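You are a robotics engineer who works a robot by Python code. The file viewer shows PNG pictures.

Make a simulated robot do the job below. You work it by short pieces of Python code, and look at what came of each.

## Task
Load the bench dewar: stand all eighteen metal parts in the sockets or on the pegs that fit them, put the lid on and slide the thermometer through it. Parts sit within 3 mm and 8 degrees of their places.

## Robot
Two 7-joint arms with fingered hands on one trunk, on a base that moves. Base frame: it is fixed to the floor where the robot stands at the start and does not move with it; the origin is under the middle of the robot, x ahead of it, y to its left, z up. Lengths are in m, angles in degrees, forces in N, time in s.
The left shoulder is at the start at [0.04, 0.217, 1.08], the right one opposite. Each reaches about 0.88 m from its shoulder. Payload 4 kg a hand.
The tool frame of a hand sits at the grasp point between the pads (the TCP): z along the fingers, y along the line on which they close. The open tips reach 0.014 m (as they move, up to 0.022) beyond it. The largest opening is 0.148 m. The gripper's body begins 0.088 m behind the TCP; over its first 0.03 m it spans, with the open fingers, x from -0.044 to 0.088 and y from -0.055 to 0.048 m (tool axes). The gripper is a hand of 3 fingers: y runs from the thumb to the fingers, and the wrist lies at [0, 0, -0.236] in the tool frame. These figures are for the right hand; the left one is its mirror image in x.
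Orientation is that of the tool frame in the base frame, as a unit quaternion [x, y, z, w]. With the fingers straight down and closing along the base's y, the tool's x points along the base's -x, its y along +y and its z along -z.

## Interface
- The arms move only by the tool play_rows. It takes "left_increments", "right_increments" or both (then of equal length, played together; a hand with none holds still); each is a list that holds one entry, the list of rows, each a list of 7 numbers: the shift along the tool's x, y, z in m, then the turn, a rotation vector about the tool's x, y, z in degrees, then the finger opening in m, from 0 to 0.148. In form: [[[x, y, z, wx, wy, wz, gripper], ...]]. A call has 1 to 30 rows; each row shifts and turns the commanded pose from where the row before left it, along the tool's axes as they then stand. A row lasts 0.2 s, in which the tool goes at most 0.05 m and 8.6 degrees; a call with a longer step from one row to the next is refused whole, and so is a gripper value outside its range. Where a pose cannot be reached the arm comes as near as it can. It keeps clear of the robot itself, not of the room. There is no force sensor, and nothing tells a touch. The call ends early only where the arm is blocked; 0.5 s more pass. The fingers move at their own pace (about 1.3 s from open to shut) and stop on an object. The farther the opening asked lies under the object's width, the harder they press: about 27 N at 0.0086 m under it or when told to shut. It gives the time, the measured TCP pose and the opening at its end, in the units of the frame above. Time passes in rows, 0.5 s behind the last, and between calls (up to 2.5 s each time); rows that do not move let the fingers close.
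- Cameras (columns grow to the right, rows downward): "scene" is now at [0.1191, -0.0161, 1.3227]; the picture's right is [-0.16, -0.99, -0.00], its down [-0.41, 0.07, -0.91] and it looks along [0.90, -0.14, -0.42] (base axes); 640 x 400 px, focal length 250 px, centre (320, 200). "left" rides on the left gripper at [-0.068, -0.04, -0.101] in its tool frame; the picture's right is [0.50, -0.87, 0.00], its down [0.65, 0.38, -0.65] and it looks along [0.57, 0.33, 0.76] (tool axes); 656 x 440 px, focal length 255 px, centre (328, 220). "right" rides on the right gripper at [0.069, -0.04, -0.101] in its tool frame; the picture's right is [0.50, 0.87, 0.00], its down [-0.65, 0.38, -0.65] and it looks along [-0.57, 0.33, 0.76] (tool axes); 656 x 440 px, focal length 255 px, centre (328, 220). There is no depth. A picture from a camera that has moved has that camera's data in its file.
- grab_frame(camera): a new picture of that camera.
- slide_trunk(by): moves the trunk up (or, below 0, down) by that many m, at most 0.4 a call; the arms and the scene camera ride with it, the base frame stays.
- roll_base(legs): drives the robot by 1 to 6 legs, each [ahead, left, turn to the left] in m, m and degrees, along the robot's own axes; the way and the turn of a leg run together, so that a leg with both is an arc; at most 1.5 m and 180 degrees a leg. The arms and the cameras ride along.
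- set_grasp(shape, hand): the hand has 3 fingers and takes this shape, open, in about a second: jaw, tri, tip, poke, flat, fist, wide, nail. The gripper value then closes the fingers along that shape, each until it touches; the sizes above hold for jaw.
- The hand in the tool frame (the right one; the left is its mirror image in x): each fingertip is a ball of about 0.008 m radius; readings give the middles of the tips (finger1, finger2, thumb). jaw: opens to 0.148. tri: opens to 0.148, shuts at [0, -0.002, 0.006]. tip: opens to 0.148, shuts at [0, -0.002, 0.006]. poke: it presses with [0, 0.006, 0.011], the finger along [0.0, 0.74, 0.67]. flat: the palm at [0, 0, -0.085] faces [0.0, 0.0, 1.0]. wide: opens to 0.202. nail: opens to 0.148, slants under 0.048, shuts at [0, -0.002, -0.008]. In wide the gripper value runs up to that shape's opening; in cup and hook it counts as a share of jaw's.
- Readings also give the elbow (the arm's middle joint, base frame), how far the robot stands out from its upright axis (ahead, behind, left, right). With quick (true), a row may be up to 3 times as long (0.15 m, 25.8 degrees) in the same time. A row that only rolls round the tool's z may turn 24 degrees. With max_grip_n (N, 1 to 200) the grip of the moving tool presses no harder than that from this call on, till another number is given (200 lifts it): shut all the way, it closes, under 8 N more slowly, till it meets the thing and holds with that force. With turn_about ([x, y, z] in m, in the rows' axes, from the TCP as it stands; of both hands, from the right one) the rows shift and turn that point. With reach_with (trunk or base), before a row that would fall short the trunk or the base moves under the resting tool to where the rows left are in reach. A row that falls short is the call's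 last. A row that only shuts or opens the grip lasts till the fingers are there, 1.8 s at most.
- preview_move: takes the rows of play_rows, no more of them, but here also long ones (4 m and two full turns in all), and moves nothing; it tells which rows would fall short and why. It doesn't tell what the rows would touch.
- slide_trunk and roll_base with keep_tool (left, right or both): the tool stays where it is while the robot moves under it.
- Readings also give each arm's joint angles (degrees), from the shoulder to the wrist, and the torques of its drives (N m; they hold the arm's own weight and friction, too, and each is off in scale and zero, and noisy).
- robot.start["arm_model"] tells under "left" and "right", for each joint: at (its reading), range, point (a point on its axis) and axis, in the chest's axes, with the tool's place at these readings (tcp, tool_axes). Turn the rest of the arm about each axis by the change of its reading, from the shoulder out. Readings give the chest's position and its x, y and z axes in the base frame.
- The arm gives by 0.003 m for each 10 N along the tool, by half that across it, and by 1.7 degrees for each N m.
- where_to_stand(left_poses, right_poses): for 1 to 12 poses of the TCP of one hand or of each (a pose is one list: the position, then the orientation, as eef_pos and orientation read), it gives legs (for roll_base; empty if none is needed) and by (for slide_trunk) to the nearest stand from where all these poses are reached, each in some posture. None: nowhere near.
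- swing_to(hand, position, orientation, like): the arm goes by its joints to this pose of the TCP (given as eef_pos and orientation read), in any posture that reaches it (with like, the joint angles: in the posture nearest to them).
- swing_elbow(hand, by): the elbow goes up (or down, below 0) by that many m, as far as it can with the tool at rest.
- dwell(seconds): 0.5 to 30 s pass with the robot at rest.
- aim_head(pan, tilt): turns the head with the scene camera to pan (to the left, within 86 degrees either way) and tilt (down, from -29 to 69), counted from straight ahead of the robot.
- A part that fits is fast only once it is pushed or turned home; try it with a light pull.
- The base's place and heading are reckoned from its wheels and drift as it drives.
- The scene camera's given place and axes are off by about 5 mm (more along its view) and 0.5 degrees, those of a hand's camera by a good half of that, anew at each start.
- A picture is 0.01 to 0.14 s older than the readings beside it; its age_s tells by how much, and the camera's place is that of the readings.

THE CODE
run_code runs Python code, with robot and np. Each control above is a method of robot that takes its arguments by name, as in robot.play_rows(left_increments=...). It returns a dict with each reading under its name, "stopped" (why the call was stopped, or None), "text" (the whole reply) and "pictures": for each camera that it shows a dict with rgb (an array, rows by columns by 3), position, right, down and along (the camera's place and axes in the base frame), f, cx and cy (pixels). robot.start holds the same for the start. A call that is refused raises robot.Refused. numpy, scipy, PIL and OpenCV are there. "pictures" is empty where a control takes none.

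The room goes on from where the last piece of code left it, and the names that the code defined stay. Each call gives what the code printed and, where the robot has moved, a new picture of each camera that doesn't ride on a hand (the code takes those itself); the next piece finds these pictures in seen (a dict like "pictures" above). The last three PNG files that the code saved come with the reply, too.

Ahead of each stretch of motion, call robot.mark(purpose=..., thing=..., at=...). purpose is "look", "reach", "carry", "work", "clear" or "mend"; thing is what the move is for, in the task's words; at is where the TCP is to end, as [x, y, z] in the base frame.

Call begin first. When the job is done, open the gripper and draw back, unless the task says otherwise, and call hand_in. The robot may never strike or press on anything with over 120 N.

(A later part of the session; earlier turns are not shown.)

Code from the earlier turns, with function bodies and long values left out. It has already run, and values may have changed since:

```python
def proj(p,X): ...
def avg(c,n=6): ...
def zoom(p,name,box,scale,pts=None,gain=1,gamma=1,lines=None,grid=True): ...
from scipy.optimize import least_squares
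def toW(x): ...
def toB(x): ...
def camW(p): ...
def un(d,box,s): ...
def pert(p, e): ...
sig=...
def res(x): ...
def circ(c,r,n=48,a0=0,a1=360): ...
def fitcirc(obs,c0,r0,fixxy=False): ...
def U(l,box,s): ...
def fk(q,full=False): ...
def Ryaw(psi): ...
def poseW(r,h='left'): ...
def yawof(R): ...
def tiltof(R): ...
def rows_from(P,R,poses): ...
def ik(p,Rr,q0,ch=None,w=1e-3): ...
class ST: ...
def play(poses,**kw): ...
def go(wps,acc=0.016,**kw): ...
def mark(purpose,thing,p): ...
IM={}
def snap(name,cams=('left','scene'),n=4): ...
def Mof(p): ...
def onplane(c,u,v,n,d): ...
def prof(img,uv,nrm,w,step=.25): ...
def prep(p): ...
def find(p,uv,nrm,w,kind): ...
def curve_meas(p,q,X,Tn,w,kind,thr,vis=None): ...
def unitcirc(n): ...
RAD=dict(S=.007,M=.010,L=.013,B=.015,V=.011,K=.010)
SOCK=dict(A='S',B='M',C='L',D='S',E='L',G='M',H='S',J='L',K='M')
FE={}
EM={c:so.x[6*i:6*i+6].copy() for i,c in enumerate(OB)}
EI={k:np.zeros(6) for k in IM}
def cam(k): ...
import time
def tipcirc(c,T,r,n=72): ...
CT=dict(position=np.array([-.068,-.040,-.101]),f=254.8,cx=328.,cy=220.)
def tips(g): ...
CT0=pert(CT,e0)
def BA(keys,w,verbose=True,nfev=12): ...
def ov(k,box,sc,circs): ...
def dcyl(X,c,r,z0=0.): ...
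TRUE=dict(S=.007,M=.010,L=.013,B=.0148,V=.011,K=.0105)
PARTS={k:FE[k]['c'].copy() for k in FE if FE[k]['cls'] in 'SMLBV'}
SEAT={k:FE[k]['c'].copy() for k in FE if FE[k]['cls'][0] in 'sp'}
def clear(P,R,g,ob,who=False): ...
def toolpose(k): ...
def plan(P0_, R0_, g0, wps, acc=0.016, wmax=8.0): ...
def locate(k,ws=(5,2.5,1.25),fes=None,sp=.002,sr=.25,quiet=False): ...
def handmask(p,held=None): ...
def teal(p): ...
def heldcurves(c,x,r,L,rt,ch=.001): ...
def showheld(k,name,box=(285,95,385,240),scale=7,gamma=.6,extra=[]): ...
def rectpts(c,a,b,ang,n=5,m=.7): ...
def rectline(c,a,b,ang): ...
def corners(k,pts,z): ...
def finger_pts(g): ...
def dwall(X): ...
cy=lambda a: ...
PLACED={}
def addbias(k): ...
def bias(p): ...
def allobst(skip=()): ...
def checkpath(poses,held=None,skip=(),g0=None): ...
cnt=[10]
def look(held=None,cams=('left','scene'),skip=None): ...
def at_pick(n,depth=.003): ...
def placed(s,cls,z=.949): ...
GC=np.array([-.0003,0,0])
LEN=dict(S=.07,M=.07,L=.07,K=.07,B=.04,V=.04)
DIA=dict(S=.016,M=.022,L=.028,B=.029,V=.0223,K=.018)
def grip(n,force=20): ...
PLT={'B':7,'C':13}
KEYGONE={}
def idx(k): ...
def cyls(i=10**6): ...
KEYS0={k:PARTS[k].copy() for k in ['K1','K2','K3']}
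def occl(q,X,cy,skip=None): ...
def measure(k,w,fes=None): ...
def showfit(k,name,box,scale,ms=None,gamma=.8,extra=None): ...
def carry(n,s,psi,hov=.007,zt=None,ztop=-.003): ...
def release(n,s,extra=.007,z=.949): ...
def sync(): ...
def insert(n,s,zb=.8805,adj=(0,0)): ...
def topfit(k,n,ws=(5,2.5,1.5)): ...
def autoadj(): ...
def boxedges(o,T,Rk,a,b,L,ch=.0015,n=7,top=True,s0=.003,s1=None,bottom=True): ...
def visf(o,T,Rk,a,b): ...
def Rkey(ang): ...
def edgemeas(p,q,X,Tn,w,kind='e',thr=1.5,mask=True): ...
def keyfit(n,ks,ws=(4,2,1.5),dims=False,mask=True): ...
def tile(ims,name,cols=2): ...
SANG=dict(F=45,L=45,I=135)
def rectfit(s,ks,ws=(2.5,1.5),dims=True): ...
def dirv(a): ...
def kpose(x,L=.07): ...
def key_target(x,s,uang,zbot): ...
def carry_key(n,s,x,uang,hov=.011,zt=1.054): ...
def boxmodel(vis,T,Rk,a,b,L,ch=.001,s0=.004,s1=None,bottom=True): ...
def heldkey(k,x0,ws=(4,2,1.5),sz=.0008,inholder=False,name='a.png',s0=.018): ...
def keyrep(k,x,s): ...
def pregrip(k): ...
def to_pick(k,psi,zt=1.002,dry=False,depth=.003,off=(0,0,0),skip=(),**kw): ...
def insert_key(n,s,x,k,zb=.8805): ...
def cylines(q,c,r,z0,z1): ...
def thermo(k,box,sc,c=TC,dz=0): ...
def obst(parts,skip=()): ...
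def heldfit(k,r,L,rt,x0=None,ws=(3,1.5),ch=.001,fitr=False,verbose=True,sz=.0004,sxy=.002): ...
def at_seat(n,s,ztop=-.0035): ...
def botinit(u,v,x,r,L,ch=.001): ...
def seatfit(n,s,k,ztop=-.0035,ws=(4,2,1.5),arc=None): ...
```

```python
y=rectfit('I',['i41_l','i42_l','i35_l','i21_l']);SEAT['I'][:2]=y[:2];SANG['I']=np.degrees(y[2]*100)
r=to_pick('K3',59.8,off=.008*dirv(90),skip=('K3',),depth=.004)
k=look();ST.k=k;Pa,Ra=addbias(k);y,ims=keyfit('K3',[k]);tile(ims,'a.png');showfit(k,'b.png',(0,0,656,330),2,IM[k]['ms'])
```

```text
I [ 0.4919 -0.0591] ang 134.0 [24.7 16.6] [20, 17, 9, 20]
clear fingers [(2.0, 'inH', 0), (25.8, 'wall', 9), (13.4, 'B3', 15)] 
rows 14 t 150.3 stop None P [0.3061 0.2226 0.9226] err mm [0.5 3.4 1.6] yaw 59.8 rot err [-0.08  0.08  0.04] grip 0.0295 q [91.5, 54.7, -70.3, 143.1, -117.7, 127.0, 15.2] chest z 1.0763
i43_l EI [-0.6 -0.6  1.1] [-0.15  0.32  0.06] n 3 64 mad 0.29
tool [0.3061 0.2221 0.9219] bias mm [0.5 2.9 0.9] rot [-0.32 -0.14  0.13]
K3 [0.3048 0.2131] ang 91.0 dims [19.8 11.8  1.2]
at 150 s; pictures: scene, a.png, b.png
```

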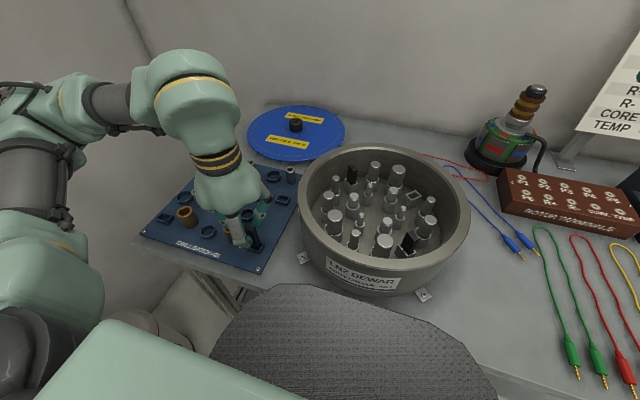

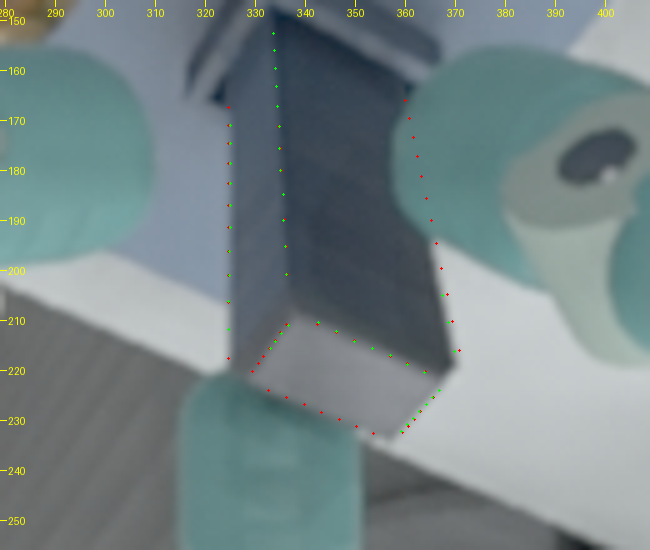

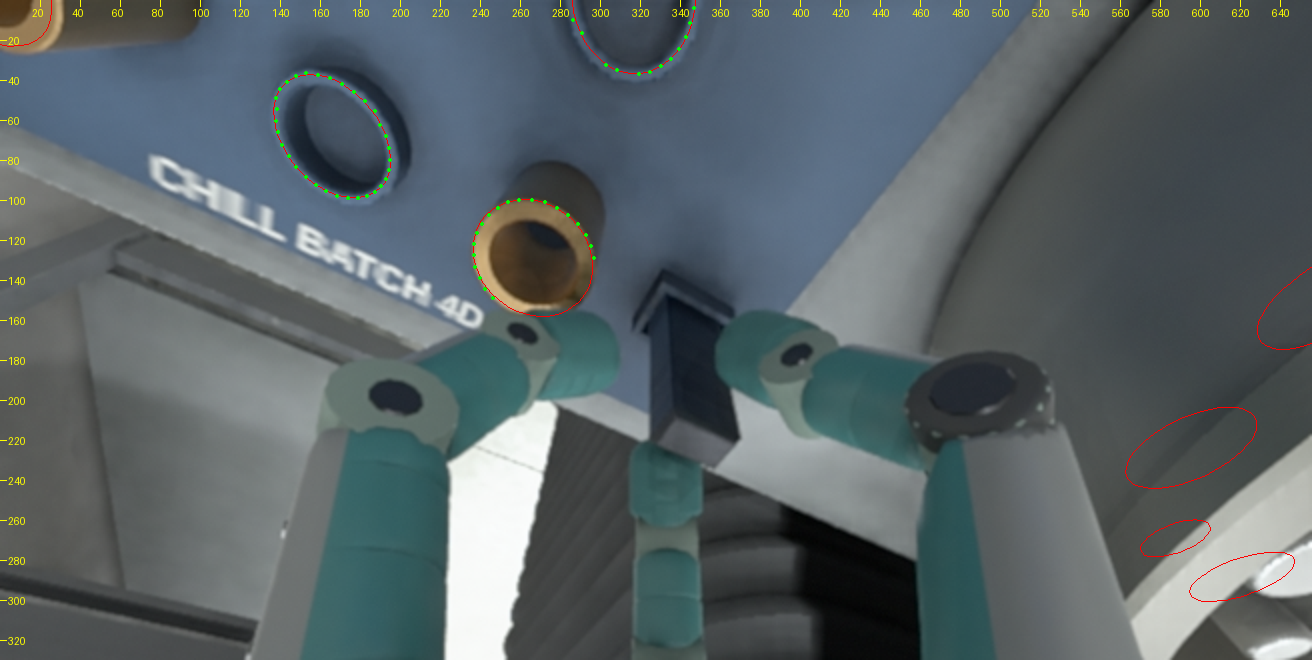

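```python
ST.corr=np.array([y[0],y[1],.923])+.0087*dirv(90.5)-Pa+ST.R@GC;print(ST.corr)
grip('K3')
xk=np.array([.0089,-.0058,-.0042,.0042,-.0028,np.radians(149.3)*.01])
r=carry_key('K3','I',xk,134.0,hov=.010);print(r['left_fingertips'])
k=look((.02,.067));ST.k=k;Pa,Ra=addbias(k)
x,T,Rk=heldkey(k,xk,ws=(5,3,1.5),sz=.0005);keyrep(k,x,'I');zoom(IM[k],'b.png',(200,80,470,280),4,gamma=.6)
```

```text
[-0.0012  0.      0.0011]
rows 2 t 151.7 stop None P [0.3044 0.2221 0.9234] err mm [0.2 3.1 1.3] yaw 59.8 rot err [-0.08  0.08  0.04] grip 0.0138 q [91.7, 54.5, -69.9, 143.3, -117.3, 127.2, 15.6] chest z 1.0763
[[-0.0076, 0.005, 0.0046], [0.0105, 0.0075, 0.0049], [0.0004, -0.0146, 0.0042]]
yaw 103.30585567023267 tilt [ 3.2647 -3.1686]
clear at seat (np.float64(0.0018600480080371053), 'p3')
clear fingers [(14.0, 'B3', 0), (76.2, 'wall', 6), (26.5, 'inJ', 16)] ('part', [(16.1, 'B3', 0), (23.9, 'wall', 6), (19.4, 'inJ', 13)])
rows 15 t 155.7 stop None P [ 0.4848 -0.0559  0.984 ] err mm [ 1.  -1.1  1.2] yaw 103.3 rot err [-0.07  0.19  0.01] grip 0.014 q [97.9, 5.8, -74.4, 86.3, -132.4, 129.4, 48.7] chest z 1.0803
[[-0.0035, 0.0016, 0.0025], [0.0099, 0.0057, 0.0043], [0.0005, -0.0132, 0.0037]]
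i44_l EI [ 1.4 -0.8 -0.6] [-0.13  0.2   0.07] n 8 193 mad 0.10
tool [ 0.4849 -0.0545  0.9838] bias mm [1.1 0.2 1. ] rot [-0.08  0.01 -0.01]
key top [11.1 -7.1 -3. ] bottom [ 4.7 -3. ] ang 149.5 tilt 6.2 62
bottom-seat [ 0.8 -3.1  9.2] top-seat [ 2.3 -4.4 79.1] ang 133.8 vs socket -0.2
at 156 s; pictures: scene, a.png, b.png
```

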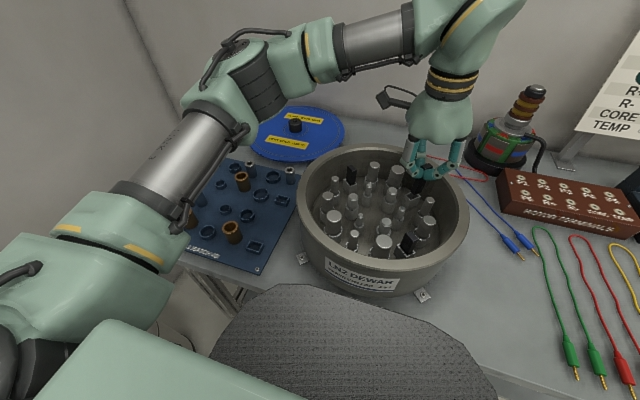

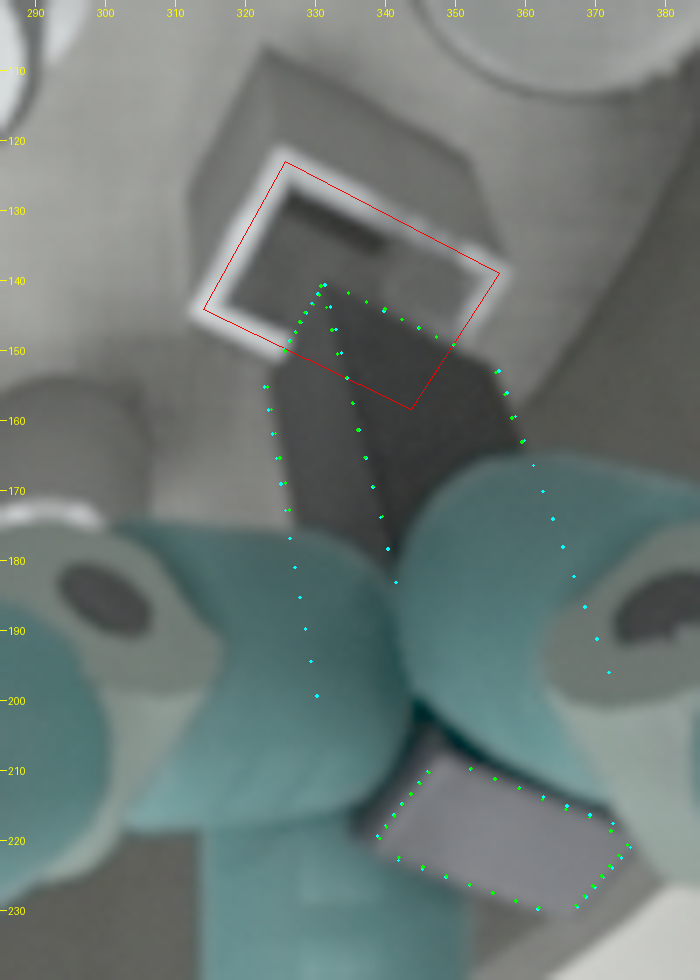

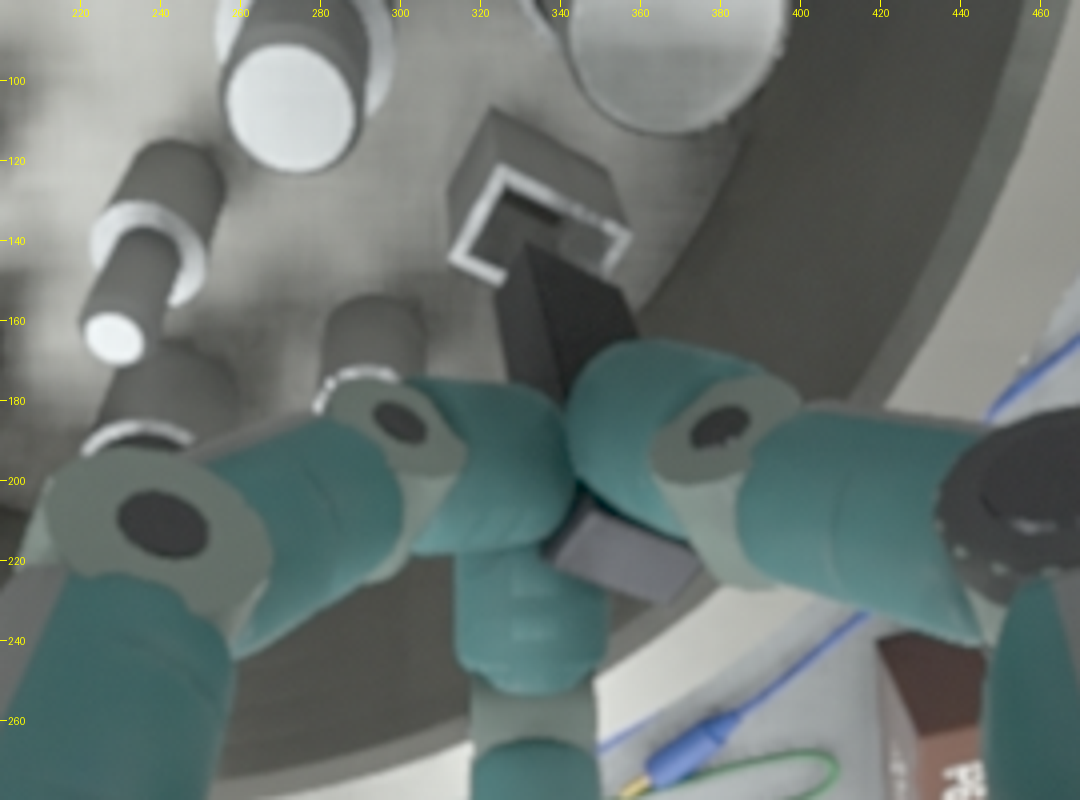

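```python
for zb in (.881,.883,.885):
    p,R=key_target(x,'I',134,zb);print(zb,clear(p,R,.021,allobst(),True))
print(insert_key('K3','I',x,k,.8825))
```

```text
0.881 (np.float64(0.001059020675447461), 'p3')
0.883 (np.float64(0.002376276356065462), 'p3')
0.885 (np.float64(0.0038330634888610535), 'p3')
bottom-seat [ 0.8 -3.1  9.2] top-seat [ 2.3 -4.4 79.1] ang 133.8 vs socket -0.2
clear (np.float64(0.0023394957397238764), 'p3')
rows 7 t 157.7 stop None P [ 0.4825 -0.0496  0.9482] err mm [-0.   2.2  1.1] yaw 103.4 rot err [-0.02 -0.07 -0.14] grip 0.0143 q [93.2, 8.0, -74.5, 92.1, -134.9, 126.0, 53.0] chest z 1.0803
i45_l EI [ 0.6 -1.1  0.8] [-0.08  0.12  0.02] n 6 140 mad 0.16
tool [ 0.4826 -0.0491  0.9481] bias mm [0.  2.8 1. ] rot [ 0.06 -0.01 -0.23]
key top [11.3 -7.3 -3. ] bottom [ 5.6 -2.7] ang 149.1 tilt 6.0 36
bottom-seat [ -0.3   0.3 -26.2] top-seat [ 0.1  1.  43.8] ang 134.2 vs socket 0.2
shift px [0.5738 0.0671] top z 0.952543228677666
True
at 158 s; pictures: scene, c.png, b.png
```

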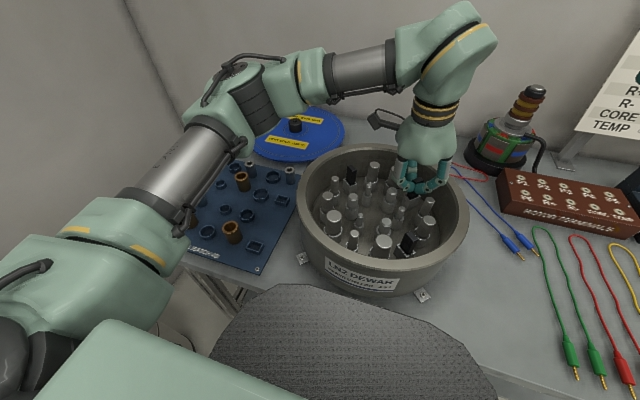

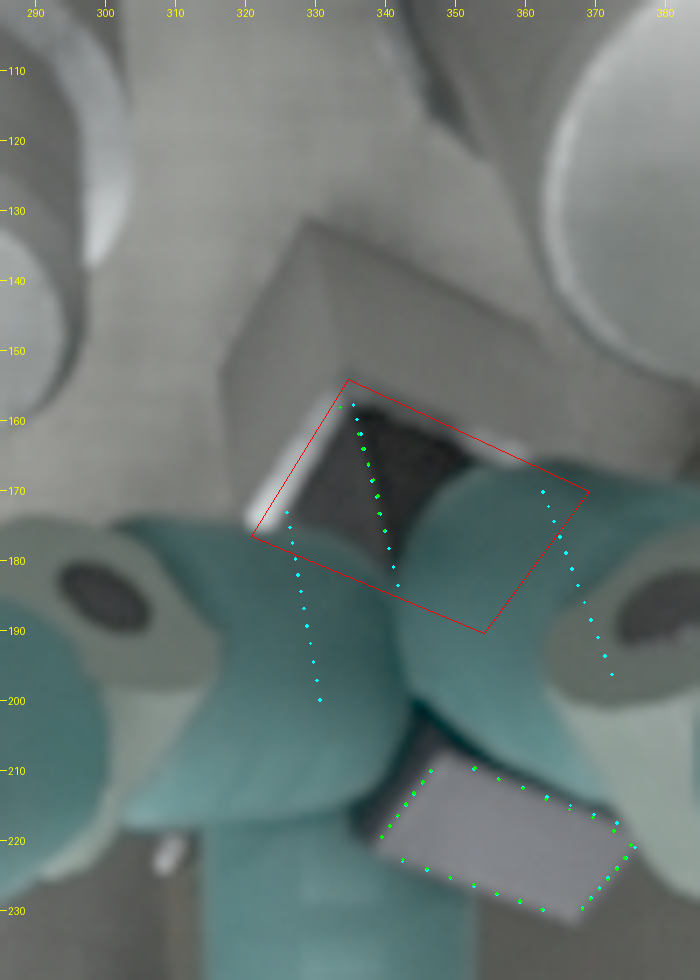

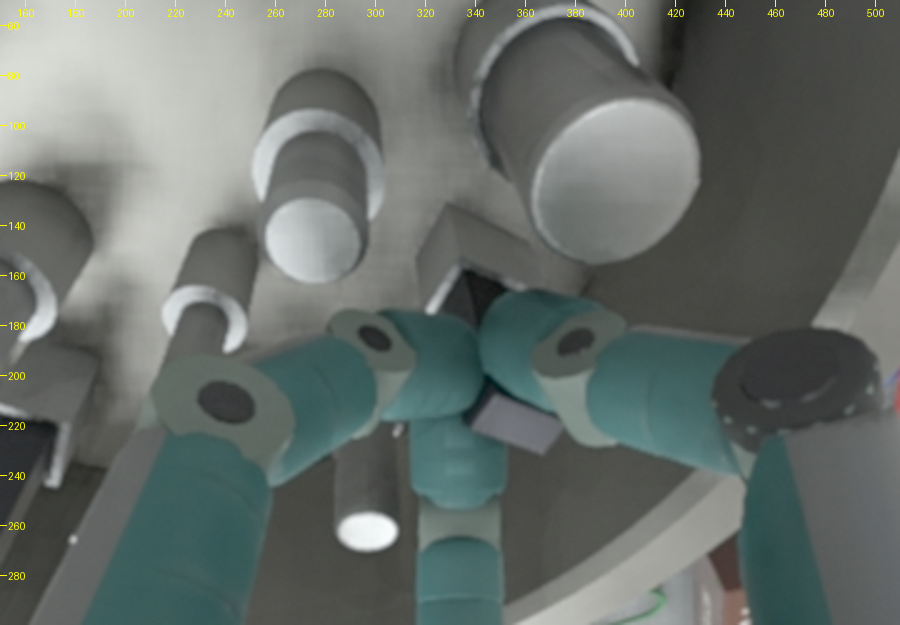

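```python
release('K3','I',.004)
psis=np.arange(-60,181,7.5)
full=dict(PLACED)
print('  ',psis.astype(int))
PC={}
for i in range(1,7):
    s='p%d'%i;cl='B' if i%2 else 'V';ob=allobst((s,))
    for j in range(1,7):
        if j!=i: ob['u%d'%j]=(np.array([*SEAT['p%d'%j][:2],.949]),TRUE['B' if j%2 else 'V'],0)
    PC[s]=np.array([clear(np.array([*SEAT[s][:2],.947]),Ryaw(ps),DIA[cl]+.007,ob) for ps in psis]);print(s,cl,(PC[s]*1e3).round().astype(int))
for k,c in PARTS.items():
    print(k,np.array([int(min(clear(c+[0,0,-.003],Ryaw(ps),pregrip(k),obst(PARTS,[k]))*1e3,99)) for ps in psis]))
q=cam('i11_l');a=zoom(IM['i11_l'],None,(420,10,520,100),7,gamma=.6,lines=[proj(q,circ(FE['V2']['c'],r)) for r in(.0065,.011)])
q=cam('i30_l');b=zoom(IM['i30_l'],None,(100,5,200,95),7,gamma=.6,lines=[proj(q,circ(FE['B1']['c'],r)) for r in(.0105,.0145)])
q=cam('i45_l');c=zoom(IM['i45_l'],None,(200,80,320,200),5.8,gamma=.6,lines=cylines(q,SEAT['p3'],.0095,.909,.935)+cylines(q,SEAT['p2'],.0055,.909,.935)+cylines(q,SEAT['p4'],.0055,.909,.935))
tile([a,b,c],'a.png')
```

```text
rows 1 t 159.0 stop None P [ 0.4827 -0.0494  0.9487] err mm [0.1 2.4 1.6] yaw 103.4 rot err [-0.02 -0.07 -0.14] grip 0.0179 q [93.2, 8.0, -74.5, 92.1, -134.9, 126.1, 52.9] chest z 1.0803
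[[-0.0063, 0.0027, 0.003], [0.0127, 0.0067, 0.0039], [-0.0003, -0.0155, 0.0054]]
   [-60 -52 -45 -37 -30 -22 -15  -7   0   7  15  22  30  37  45  52  60  67  75  82  90  97 105 112 120 127 135 142 150 157 165 172 180]
p1 B [-8 -7 -5 -5 -5 -4 -1  3  7  5  1 -2 -3 -2 -5 -8 -8 -7 -5 -5 -5 -4 -1  3  7  6  5  2  2 -1 -5 -8 -8]
p2 V [ 7  3  0 -2 -3 -4 -7 -8 -8 -8 -6 -3 -4 -2  0  3  8  6  4  2  0 -4 -7 -8 -8 -8 -6 -3  1  2  4  6  7]
p3 B [-8 -7 -5 -7 -7 -6 -4  0  4  4  1 -1 -1 -1 -5 -8 -8 -7 -5 -3 -4 -3 -1  2  6  2 -2 -5 -5 -5 -5 -8 -8]
p4 V [10  6  4  2  0 -4 -7 -8 -8 -8 -6 -3  1  5  7 10  7  3  0 -2 -3 -4 -7 -8 -8 -8 -6 -3 -1  0  3  7  7]
p5 B [-8 -7 -5 -1 -1  0  2  5  4 -1 -4 -7 -7 -7 -5 -8 -8 -7 -5 -5 -5 -4 -2  2  4 -1 -4 -7 -7 -7 -5 -8 -8]
p6 V [ 4  0 -3 -5 -5 -5 -6 -8 -8 -8 -6 -3 -1  0  3  7  4  0 -3 -5 -5 -5 -6 -8 -8 -8 -6 -3 -1  0  3  7  6]
B1 [  6   1  -3  -7  -8  -9  -8  -4   0   4   9  14  18  19  15  11   6   2  -1  -5 -10 -12  -8  -2   0   5   9  14  18  19  15  11   6]
B2 [17 12  7  2  0 -2 -3 -1  2  6 11 17 22 27 27 23 18 14 10  6  3  2  2  3  6  9 13 18 22 26 27 22 17]
B3 [38 38 35 34 34 36 40 45 52 61 58 52 48 44 41 39 38 39 42 45 50 55 60 66 70 65 60 55 50 46 43 42 41]
V1 [ -1   2   6  10  14  15  11   7   2  -1  -5  -8  -9  -9  -8  -6  -3   1   5  10   8  -3 -13 -17 -17 -17  -8  -8  -9  -9  -8  -6  -3]
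V2 [18 18 17 13 11 10 10 11 13 17 21 27 33 35 35 32 26 21 17 13 11 10 10 11 13 17 21 27 33 35 35 32 26]
V3 [ 4  7 11 15 19 23 23 19 14  9  5  1 -1 -3 -3 -2  0  4  9 13 18 23 23 19 14  9  5  1 -1 -3 -3 -2  0]
at 159 s; pictures: scene, a.png
```

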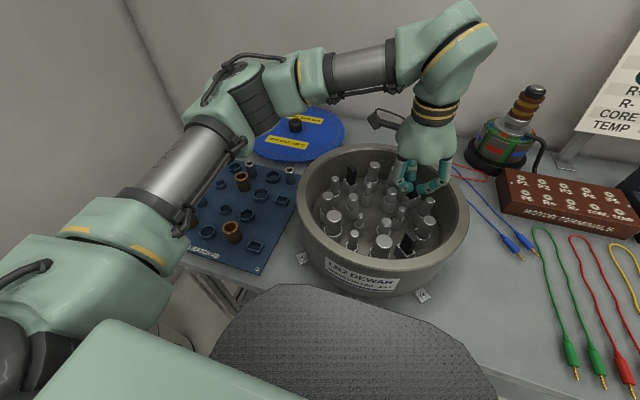

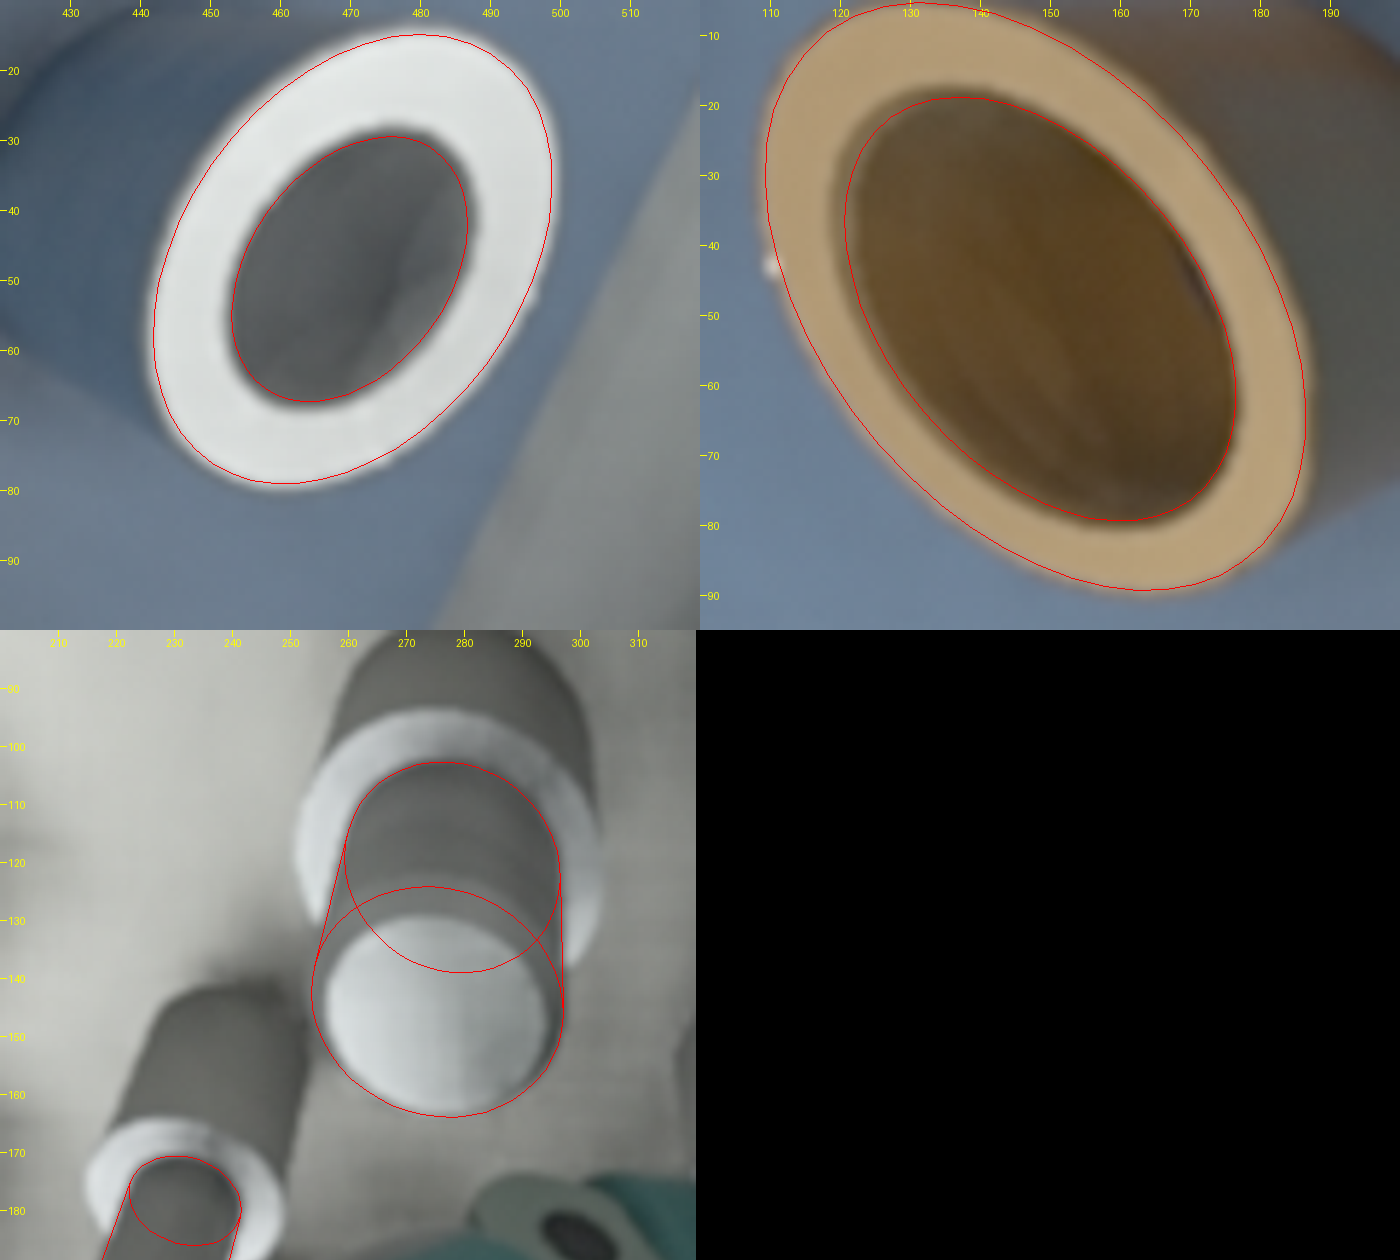

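```python
k=look((.02,.067));Pa,Ra=addbias(k);a=zoom(IM['i45_l'],None,(270,120,410,260),5,gamma=.6);b=zoom(IM[k],None,(270,120,410,260),5,gamma=.6);tile([a,b],'a.png')
```

```text
i46_l EI [ 0.7 -0.4 -0.4] [-0.06  0.08  0.03] n 6 136 mad 0.16
tool [ 0.4826 -0.0488  0.9487] bias mm [0.  3.  1.6] rot [ 0.06 -0.09 -0.22]
at 159 s; pictures: a.png
```

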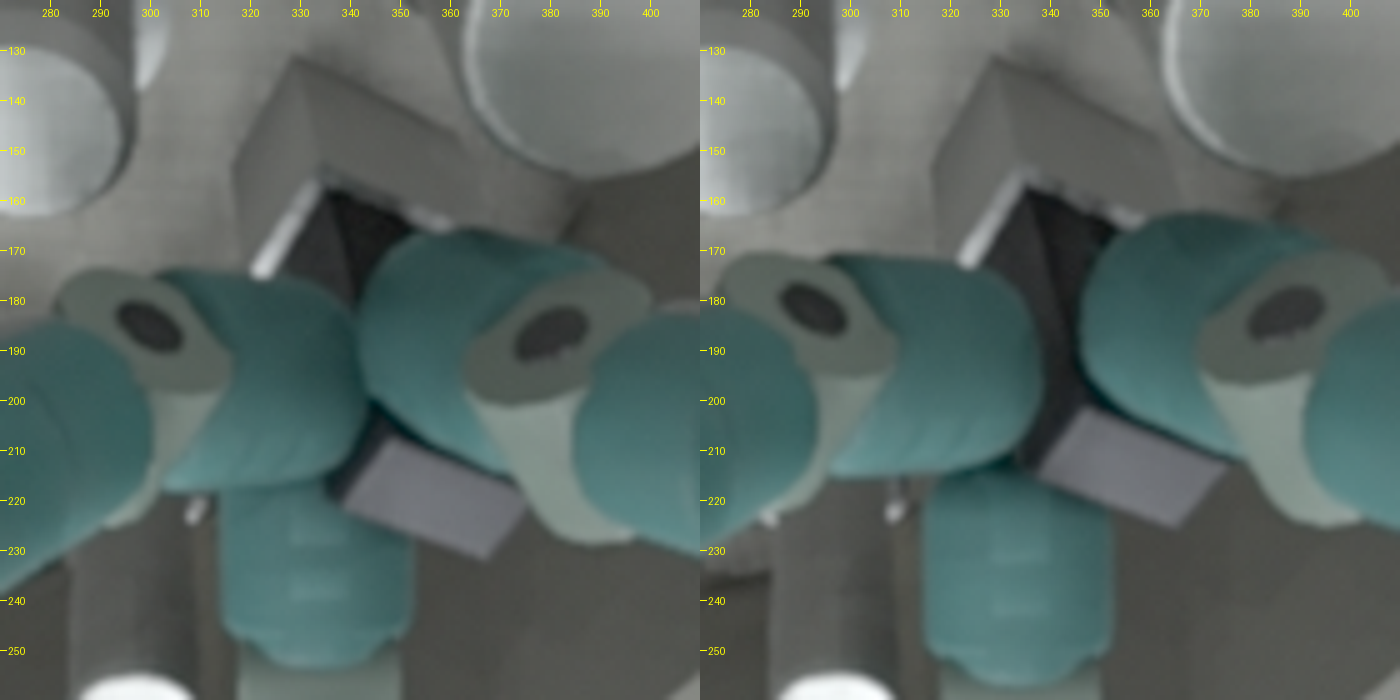

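```python
for s,cl in SOCK.items():
    FE['t'+s]=dict(c=np.array([*SEAT[s][:2],.949]),cls='t'+cl,kind='-');FE['t'+s]['from']=PLT[s]+1
RAD.update(tS=RAD['S'],tM=RAD['M'],tL=RAD['L'])
def BA(keys,w,verbose=True,nfev=12,fixcam=False):
    MS={k:measure(k,w.get(k,w['d']),IM[k].get('fes')) for k in keys}
    fn=list(FE);cn=sorted({f['cls'] for f in FE.values()});cs=list(EM)
    x0=np.concatenate([EM[c] for c in cs]+[EI.setdefault(k,np.zeros(6)) for k in keys]+[FE[n]['c'] for n in fn]+[[RAD[c] for c in cn]]+[np.zeros(3)])
    o1=18;o2=o1+6*len(keys);o3=o2+3*len(fn);grp={}
    for i,n in enumerate(fn): grp.setdefault({'S':'S','M':'S','L':'S'}.get(FE[n]['cls'][0],FE[n]['cls'][0]),[]).append(i)
    D={k:[np.concatenate(z) for z in zip(*[(np.full(len(u),fn.index(n)),np.full(len(u),cn.index(FE[n]['cls'])),u,uv,nr,np.full(len(u),{'-':1.,'+':-1.}.get(FE[n]['kind'],0))) for n,u,uv,nr in MS[k]])] for k in keys}
    T0=np.array([0,0,.006]);uv0=proj(CT0,T0);d0=np.linalg.norm(CT0['position']-T0)
    def f(x):
        out=[x[6*i:6*i+6]/np.array(sig[c]) for i,c in enumerate(cs)]
        c=pert(CT,x[6:12]);out.append((proj(c,T0)-uv0)/.7);out.append([(np.linalg.norm(c['position']-T0)-d0)/.001])
        Cc=x[o2:o3].reshape(-1,3);rad=x[o3:-3]
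        out.append((Cc-x0[o2:o3].reshape(-1,3)).ravel()/.01);out.append(x[-3:]/.3);out.append((rad-x0[o3:-3])/.002)
        for g in grp.values(): out.append((Cc[g,2]-Cc[g,2].mean())/.0001)
        for i,k in enumerate(keys):
            e=x[o1+6*i:o1+6*i+6];out.append(e/np.array([.001]*3+[np.radians(.12)]*3));j=cs.index(IM[k]['cam'])
            q=pert(pert(IM[k],e),x[6*j:6*j+6]);fi,ci,u,uv,nr,bs=D[k]
            d=((proj(q,Cc[fi]+rad[ci][:,None]*u)-uv)*nr).sum(1)+x[-3+j]*bs
            d=d/.3; out.append(np.sign(d)*np.sqrt(np.log1p(d*d))*.7)
        return np.concatenate(out)
    s=least_squares(f,x0,x_scale=1e-3,max_nfev=nfev);x=s.x
    for i,c in enumerate(cs): EM[c]=x[6*i:6*i+6]
    for i,k in enumerate(keys): EI[k]=x[o1+6*i:o1+6*i+6]
    for i,n in enumerate(fn): FE[n]['c']=x[o2+3*i:o2+3*i+3]
    RAD.update(zip(cn,x[o3:-3]))
    if verbose:
        print('cost',s.cost,len(s.fun),'bias',x[-3:])
        for c in cs: print(c,(EM[c][:3]*1e3).round(1),np.degrees(EM[c][3:]).round(2))
        print({c:round(float(RAD[c])*2e3,2) for c in cn})
    return MS
def cyls(i=10**6):
    d={k:(f['c'],TRUE.get(f['cls'],RAD[f['cls']]+.001),.858) for k,f in FE.items() if f['cls'][0] not in 'srhtu' and f.get('gone',1e9)>i}
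    for k,c in KEYS0.items():
        if KEYGONE.get(k,1e9)>i: d[k]=(c,.011,.858)
    for s,(c,r) in PLACED.items():
        if PLT.get(s,0)<i: d['t'+s]=(c,r,.88)
    return d
for k in ['i43_s']: EI[k]=np.zeros(6);locate(k,(2,1.25))
keys2=['i0_l','i0_s','i0_r','i2_l','i5_l','i11_l','i12_l','i14_l','i15_l','i17_l','i18_l','i20_l','i21_l','i23_l','i24_l','i28_l','i30_l','i32_l','i34_l','i35_l','i37_l','i38_l','i41_l','i43_l','i43_s','i44_l','i46_l']
t0=time.time();MS=BA(keys2,dict(d=2.5,i0_l=1.25,i0_s=1.25,i0_r=1.25,i43_s=1.25),False,5);MS=BA(keys2,dict(d=1.5,i0_l=1.25,i0_s=1.25,i0_r=1.25,i43_s=1.25),True,6);print(time.time()-t0);sync()
for s in SOCK: print(s,((FE['t'+s]['c']-FE[s]['c'])*1e3).round(1),sum(any(m[0]=='t'+s for m in MS[k]) for k in keys2))
DC=np.mean([FE['p%d'%i]['c'] for i in range(1,7)],0);print(DC,FE['A']['c'],FE['V2']['c'])
```

```text
i43_s EI [-0.7 -1.1  0.1] [-0.18  0.04 -0.04] n 24 621 mad 0.16
cost 1200.3662552642759 9359 bias [0.282  0.5646 0.1877]
scene [ 4.8  2.7 -3.7] [ 0.02 -0.1   0.07]
left [-3.4  0.7  3.9] [0.42 0.02 0.32]
right [4.5 0.4 0.1] [-0.32  0.08  0.19]
{'B': 28.91, 'L': 25.3, 'M': 19.14, 'S': 13.29, 'V': 22.02, 'hL': 33.97, 'hM': 27.85, 'hS': 21.52, 'pB': 15.67, 'pV': 7.72, 'sL': 32.51, 'sM': 26.47, 'sS': 20.47, 'tL': 25.14, 'tM': 19.02, 'tS': 13.13}
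44.04677367210388
A [-0.4 -0.4 39.9] 2
B [ 0.2 -0.3 40. ] 5
C [-0.2 -0.9 40. ] 8
D [-0.  -0.9 39.9] 6
E [ 0.3 -0.4 39.9] 6
G [ 0.  -0.6 39.8] 2
H [ 0.2  0.1 39.8] 2
J [ 0.2 -0.2 39.8] 3
K [-0.4 -0.5 39.9] 2
[0.4262 0.0073 0.937 ] [0.4512 0.0966 0.9087] [0.5003 0.2191 0.8968]
at 159 s; pictures: none, as the robot has not moved
```

```python
play([(ST.P+[0,0,.001],ST.R,.026)]) if False else None
ST.g=.026
r=to_pick('V2',62,skip=('I','p3'));at_pick('V2');zoom(IM[ST.k[:-1]+'s'],'c.png',(290,130,470,280),5,gamma=.7)
```

```text
clear fingers [(4.8, 'inJ', 0), (24.7, 'wall', 8), (5.3, 'V2', 12)] 
rows 13 t 162.9 stop None P [0.5016 0.219  0.8932] err mm [0.6 2.6 1.1] yaw 61.9 rot err [-0.08  0.08 -0.13] grip 0.0352 q [94.6, 43.3, -87.3, 101.7, -124.6, 116.7, -8.4] chest z 1.0805
i47_l EI [ 0.2 -1.2 -0.5] [-0.06  0.1   0.  ] n 8 162 mad 0.22
tool [0.5004 0.2194 0.8938] bias mm [-0.6  3.   1.7] rot [-0.06  0.05 -0.06]
V2 top [0.5002 0.2192 0.8968] vs map [-0.1  0.   0. ] dia 22.0 32
correction mm [-0.2 -0.2  0. ]
at 163 s; pictures: scene, a.png, c.png
```

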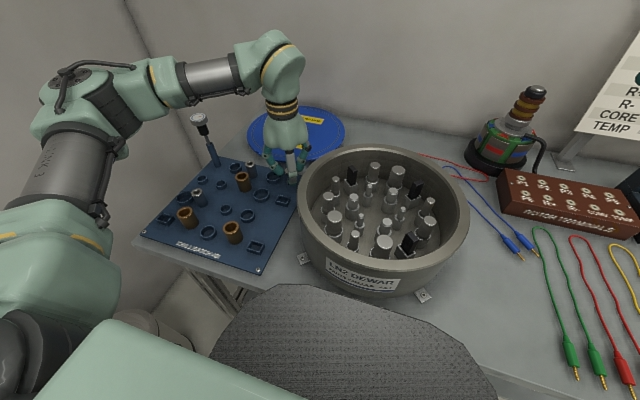

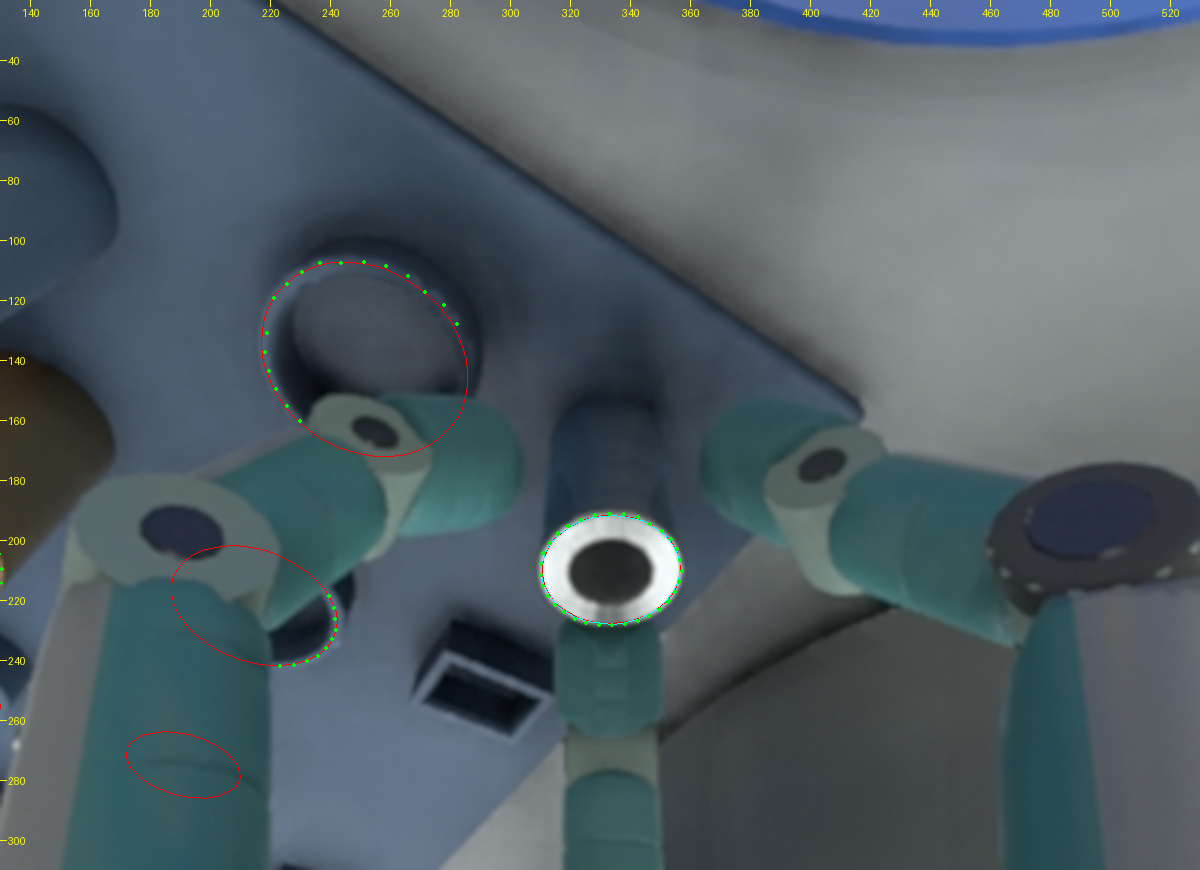

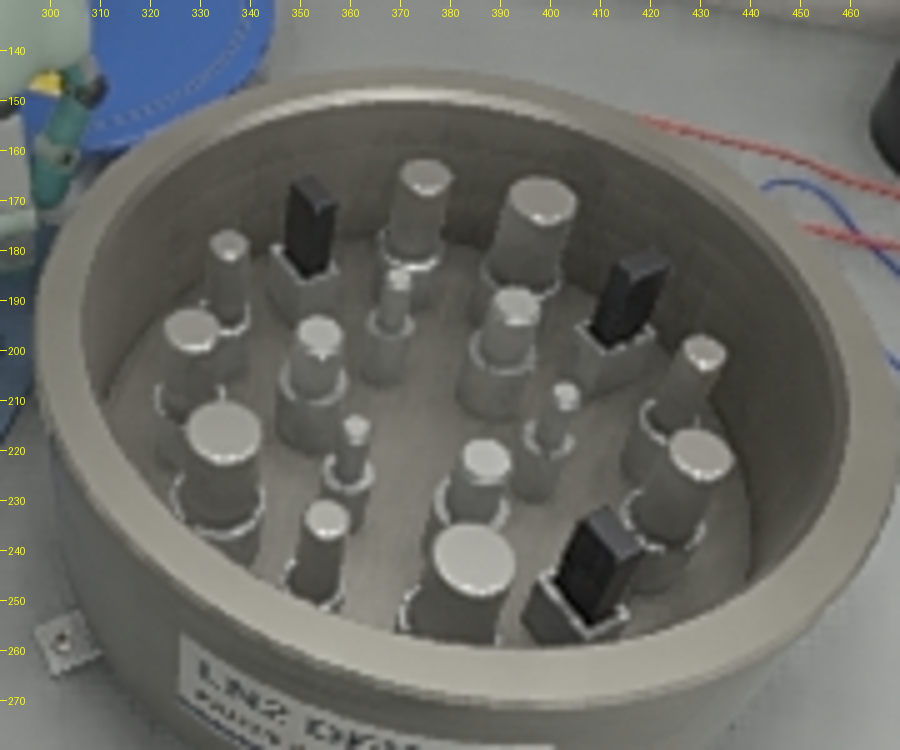

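```python
DIA['V']=.022
grip('V2',15);carry('V2','p2',62,hov=.007);at_seat('V2','p2')
```

```text
rows 1 t 163.9 stop None P [0.5017 0.2189 0.8927] err mm [0.7 2.5 0.6] yaw 61.9 rot err [-0.08  0.08 -0.13] grip 0.0213 q [94.6, 43.3, -87.3, 101.7, -124.6, 116.7, -8.4] chest z 1.0805
[[-0.015, 0.0079, 0.0042], [0.014, 0.0082, 0.005], [-0.0003, -0.0169, 0.0055]]
clear fingers [(27.3, 'wall', 0), (41.6, 'wall', 5), (27.2, 'inK', 12)] ('part', [(55.8, 'wall', 4), (20.5, 'wall', 5), (26.1, 'p3', 12)])
rows 11 t 167.4 stop None P [0.4651 0.0279 0.9822] err mm [-0.9  0.8  2.7] yaw 61.9 rot err [-0.08  0.08 -0.13] grip 0.0215 q [101.1, 17.5, -79.9, 96.6, -123.0, 127.4, 8.0] chest z 1.0818
i48_l EI [ 1.4 -0.5 -0.5] [0.12 0.01 0.02] n 16 395 mad 0.16
tool [0.4651 0.0289 0.9813] bias mm [-0.9  1.8  1.8] rot [-0.03 -0.06 -0.07]
held top [ 0.1 -0.5 -4.6] bottom [0.3 0.1] dia 22.1 21.8 tilt 0.9 n [30, 15]
bottom-seat [-1.3 -1.1  9. ] top-seat [-0.7 -1.1 49. ]
at 167 s; pictures: scene, a.png, b.png
```

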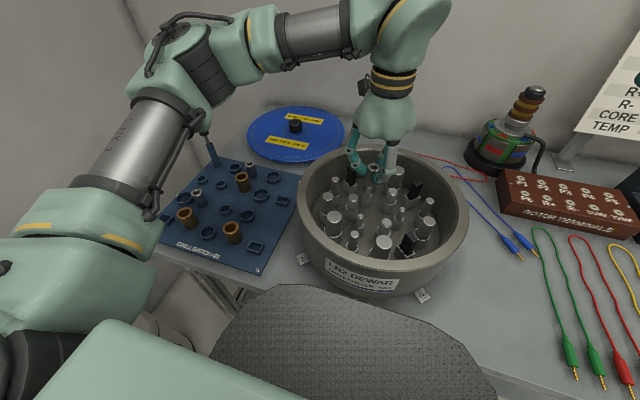

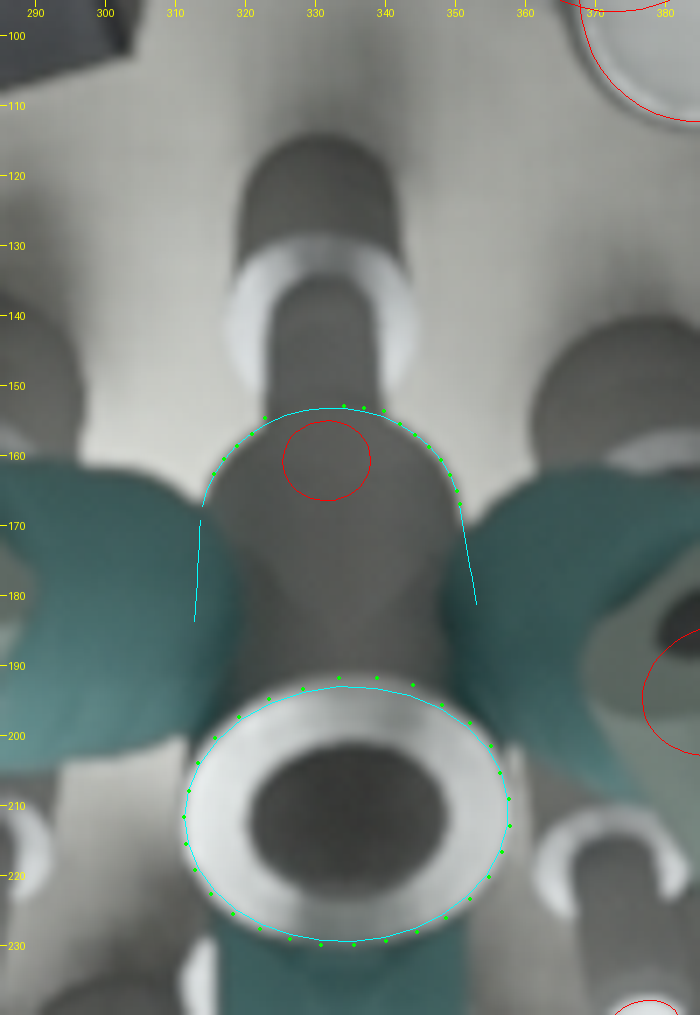

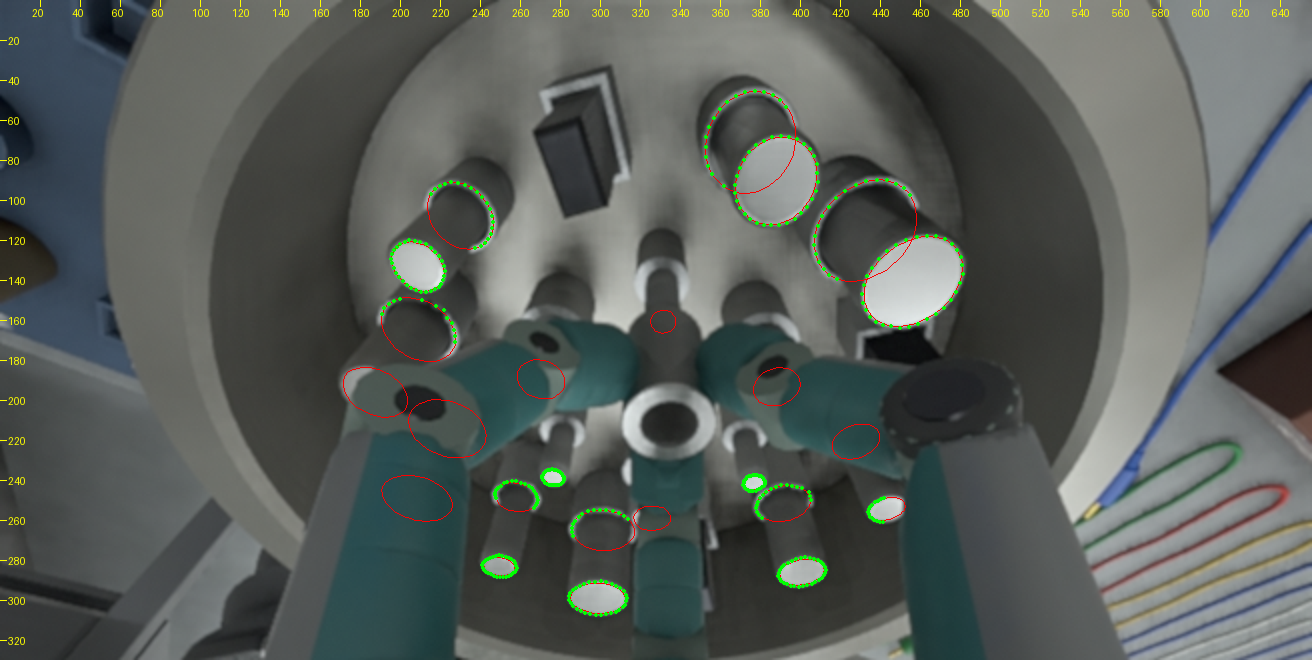

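```python
def release_b(n,s):
    release(n,s);FE[s]['gone']=cnt[0];FE['t'+s]=dict(c=np.array([*SEAT[s][:2],.9488]),cls='u'+n[0],kind='-');FE['t'+s]['from']=cnt[0]+1;RAD['u'+n[0]]=RAD[n[0]]
if insert('V2','p2',.9100,autoadj()):
    release_b('V2','p2');r=to_pick('V3',82);at_pick('V3');zoom(IM[ST.k[:-1]+'s'],'b.png',(290,130,470,280),5,gamma=.7)
```

```text
rows 6 t 169.2 stop None P [0.4684 0.0302 0.9459] err mm [1.5 2.2 2.3] yaw 61.9 rot err [-0.    0.16 -0.13] grip 0.0216 q [97.2, 18.2, -80.9, 98.8, -124.9, 124.4, 10.4] chest z 1.0818
i49_l EI [-0.4 -0.   0.8] [0.02 0.09 0.05] n 17 363 mad 0.20
tool [0.4665 0.0305 0.9458] bias mm [-0.4  2.5  2.2] rot [-0.05  0.05 -0.11]
held top [-0.2 -0.8 -5. ] bottom [0.4 0.2] dia 22.1 21.6 tilt 1.7 n [30, 10]
top shift px [ 0.3 -0.3] top-seat [ 1.1  0.6 13.9] top z 0.9508
rows 1 t 170.2 stop None P [0.4691 0.0308 0.9452] err mm [2.2 2.8 1.6] yaw 61.9 rot err [-0.08  0.08 -0.13] grip 0.0275 q [97.3, 18.2, -81.0, 98.6, -124.9, 124.4, 10.2] chest z 1.0818
[[-0.017, 0.0103, 0.0055], [0.0178, 0.0093, 0.0053], [-0.0002, -0.0203, 0.0048]]
clear fingers [(2.3, 'inp2', 0), (25.4, 'wall', 5), (5.3, 'V3', 14)] 
rows 15 t 174.4 stop None P [0.3739 0.3845 0.8946] err mm [1.2 3.1 2.8] yaw 81.8 rot err [-0.13 -0.19 -0.18] grip 0.0326 q [97.7, 76.6, -88.5, 121.6, -124.2, 119.1, -3.1] chest z 1.0804
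i50_l EI [ 0.6 -0.2 -1.1] [ 0.12 -0.19  0.01] n 12 249 mad 0.30
tool [0.3737 0.3856 0.8963] bias mm [1.1 4.3 4.5] rot [ 0.22 -0.04 -0.3 ]
V3 top [0.3755 0.3875 0.8968] vs map [2.7 3.9 0. ] dia 22.0 4
correction mm [ 1.7  1.9 -2.5]
at 174 s; pictures: scene, c.png, a.png, b.png
```

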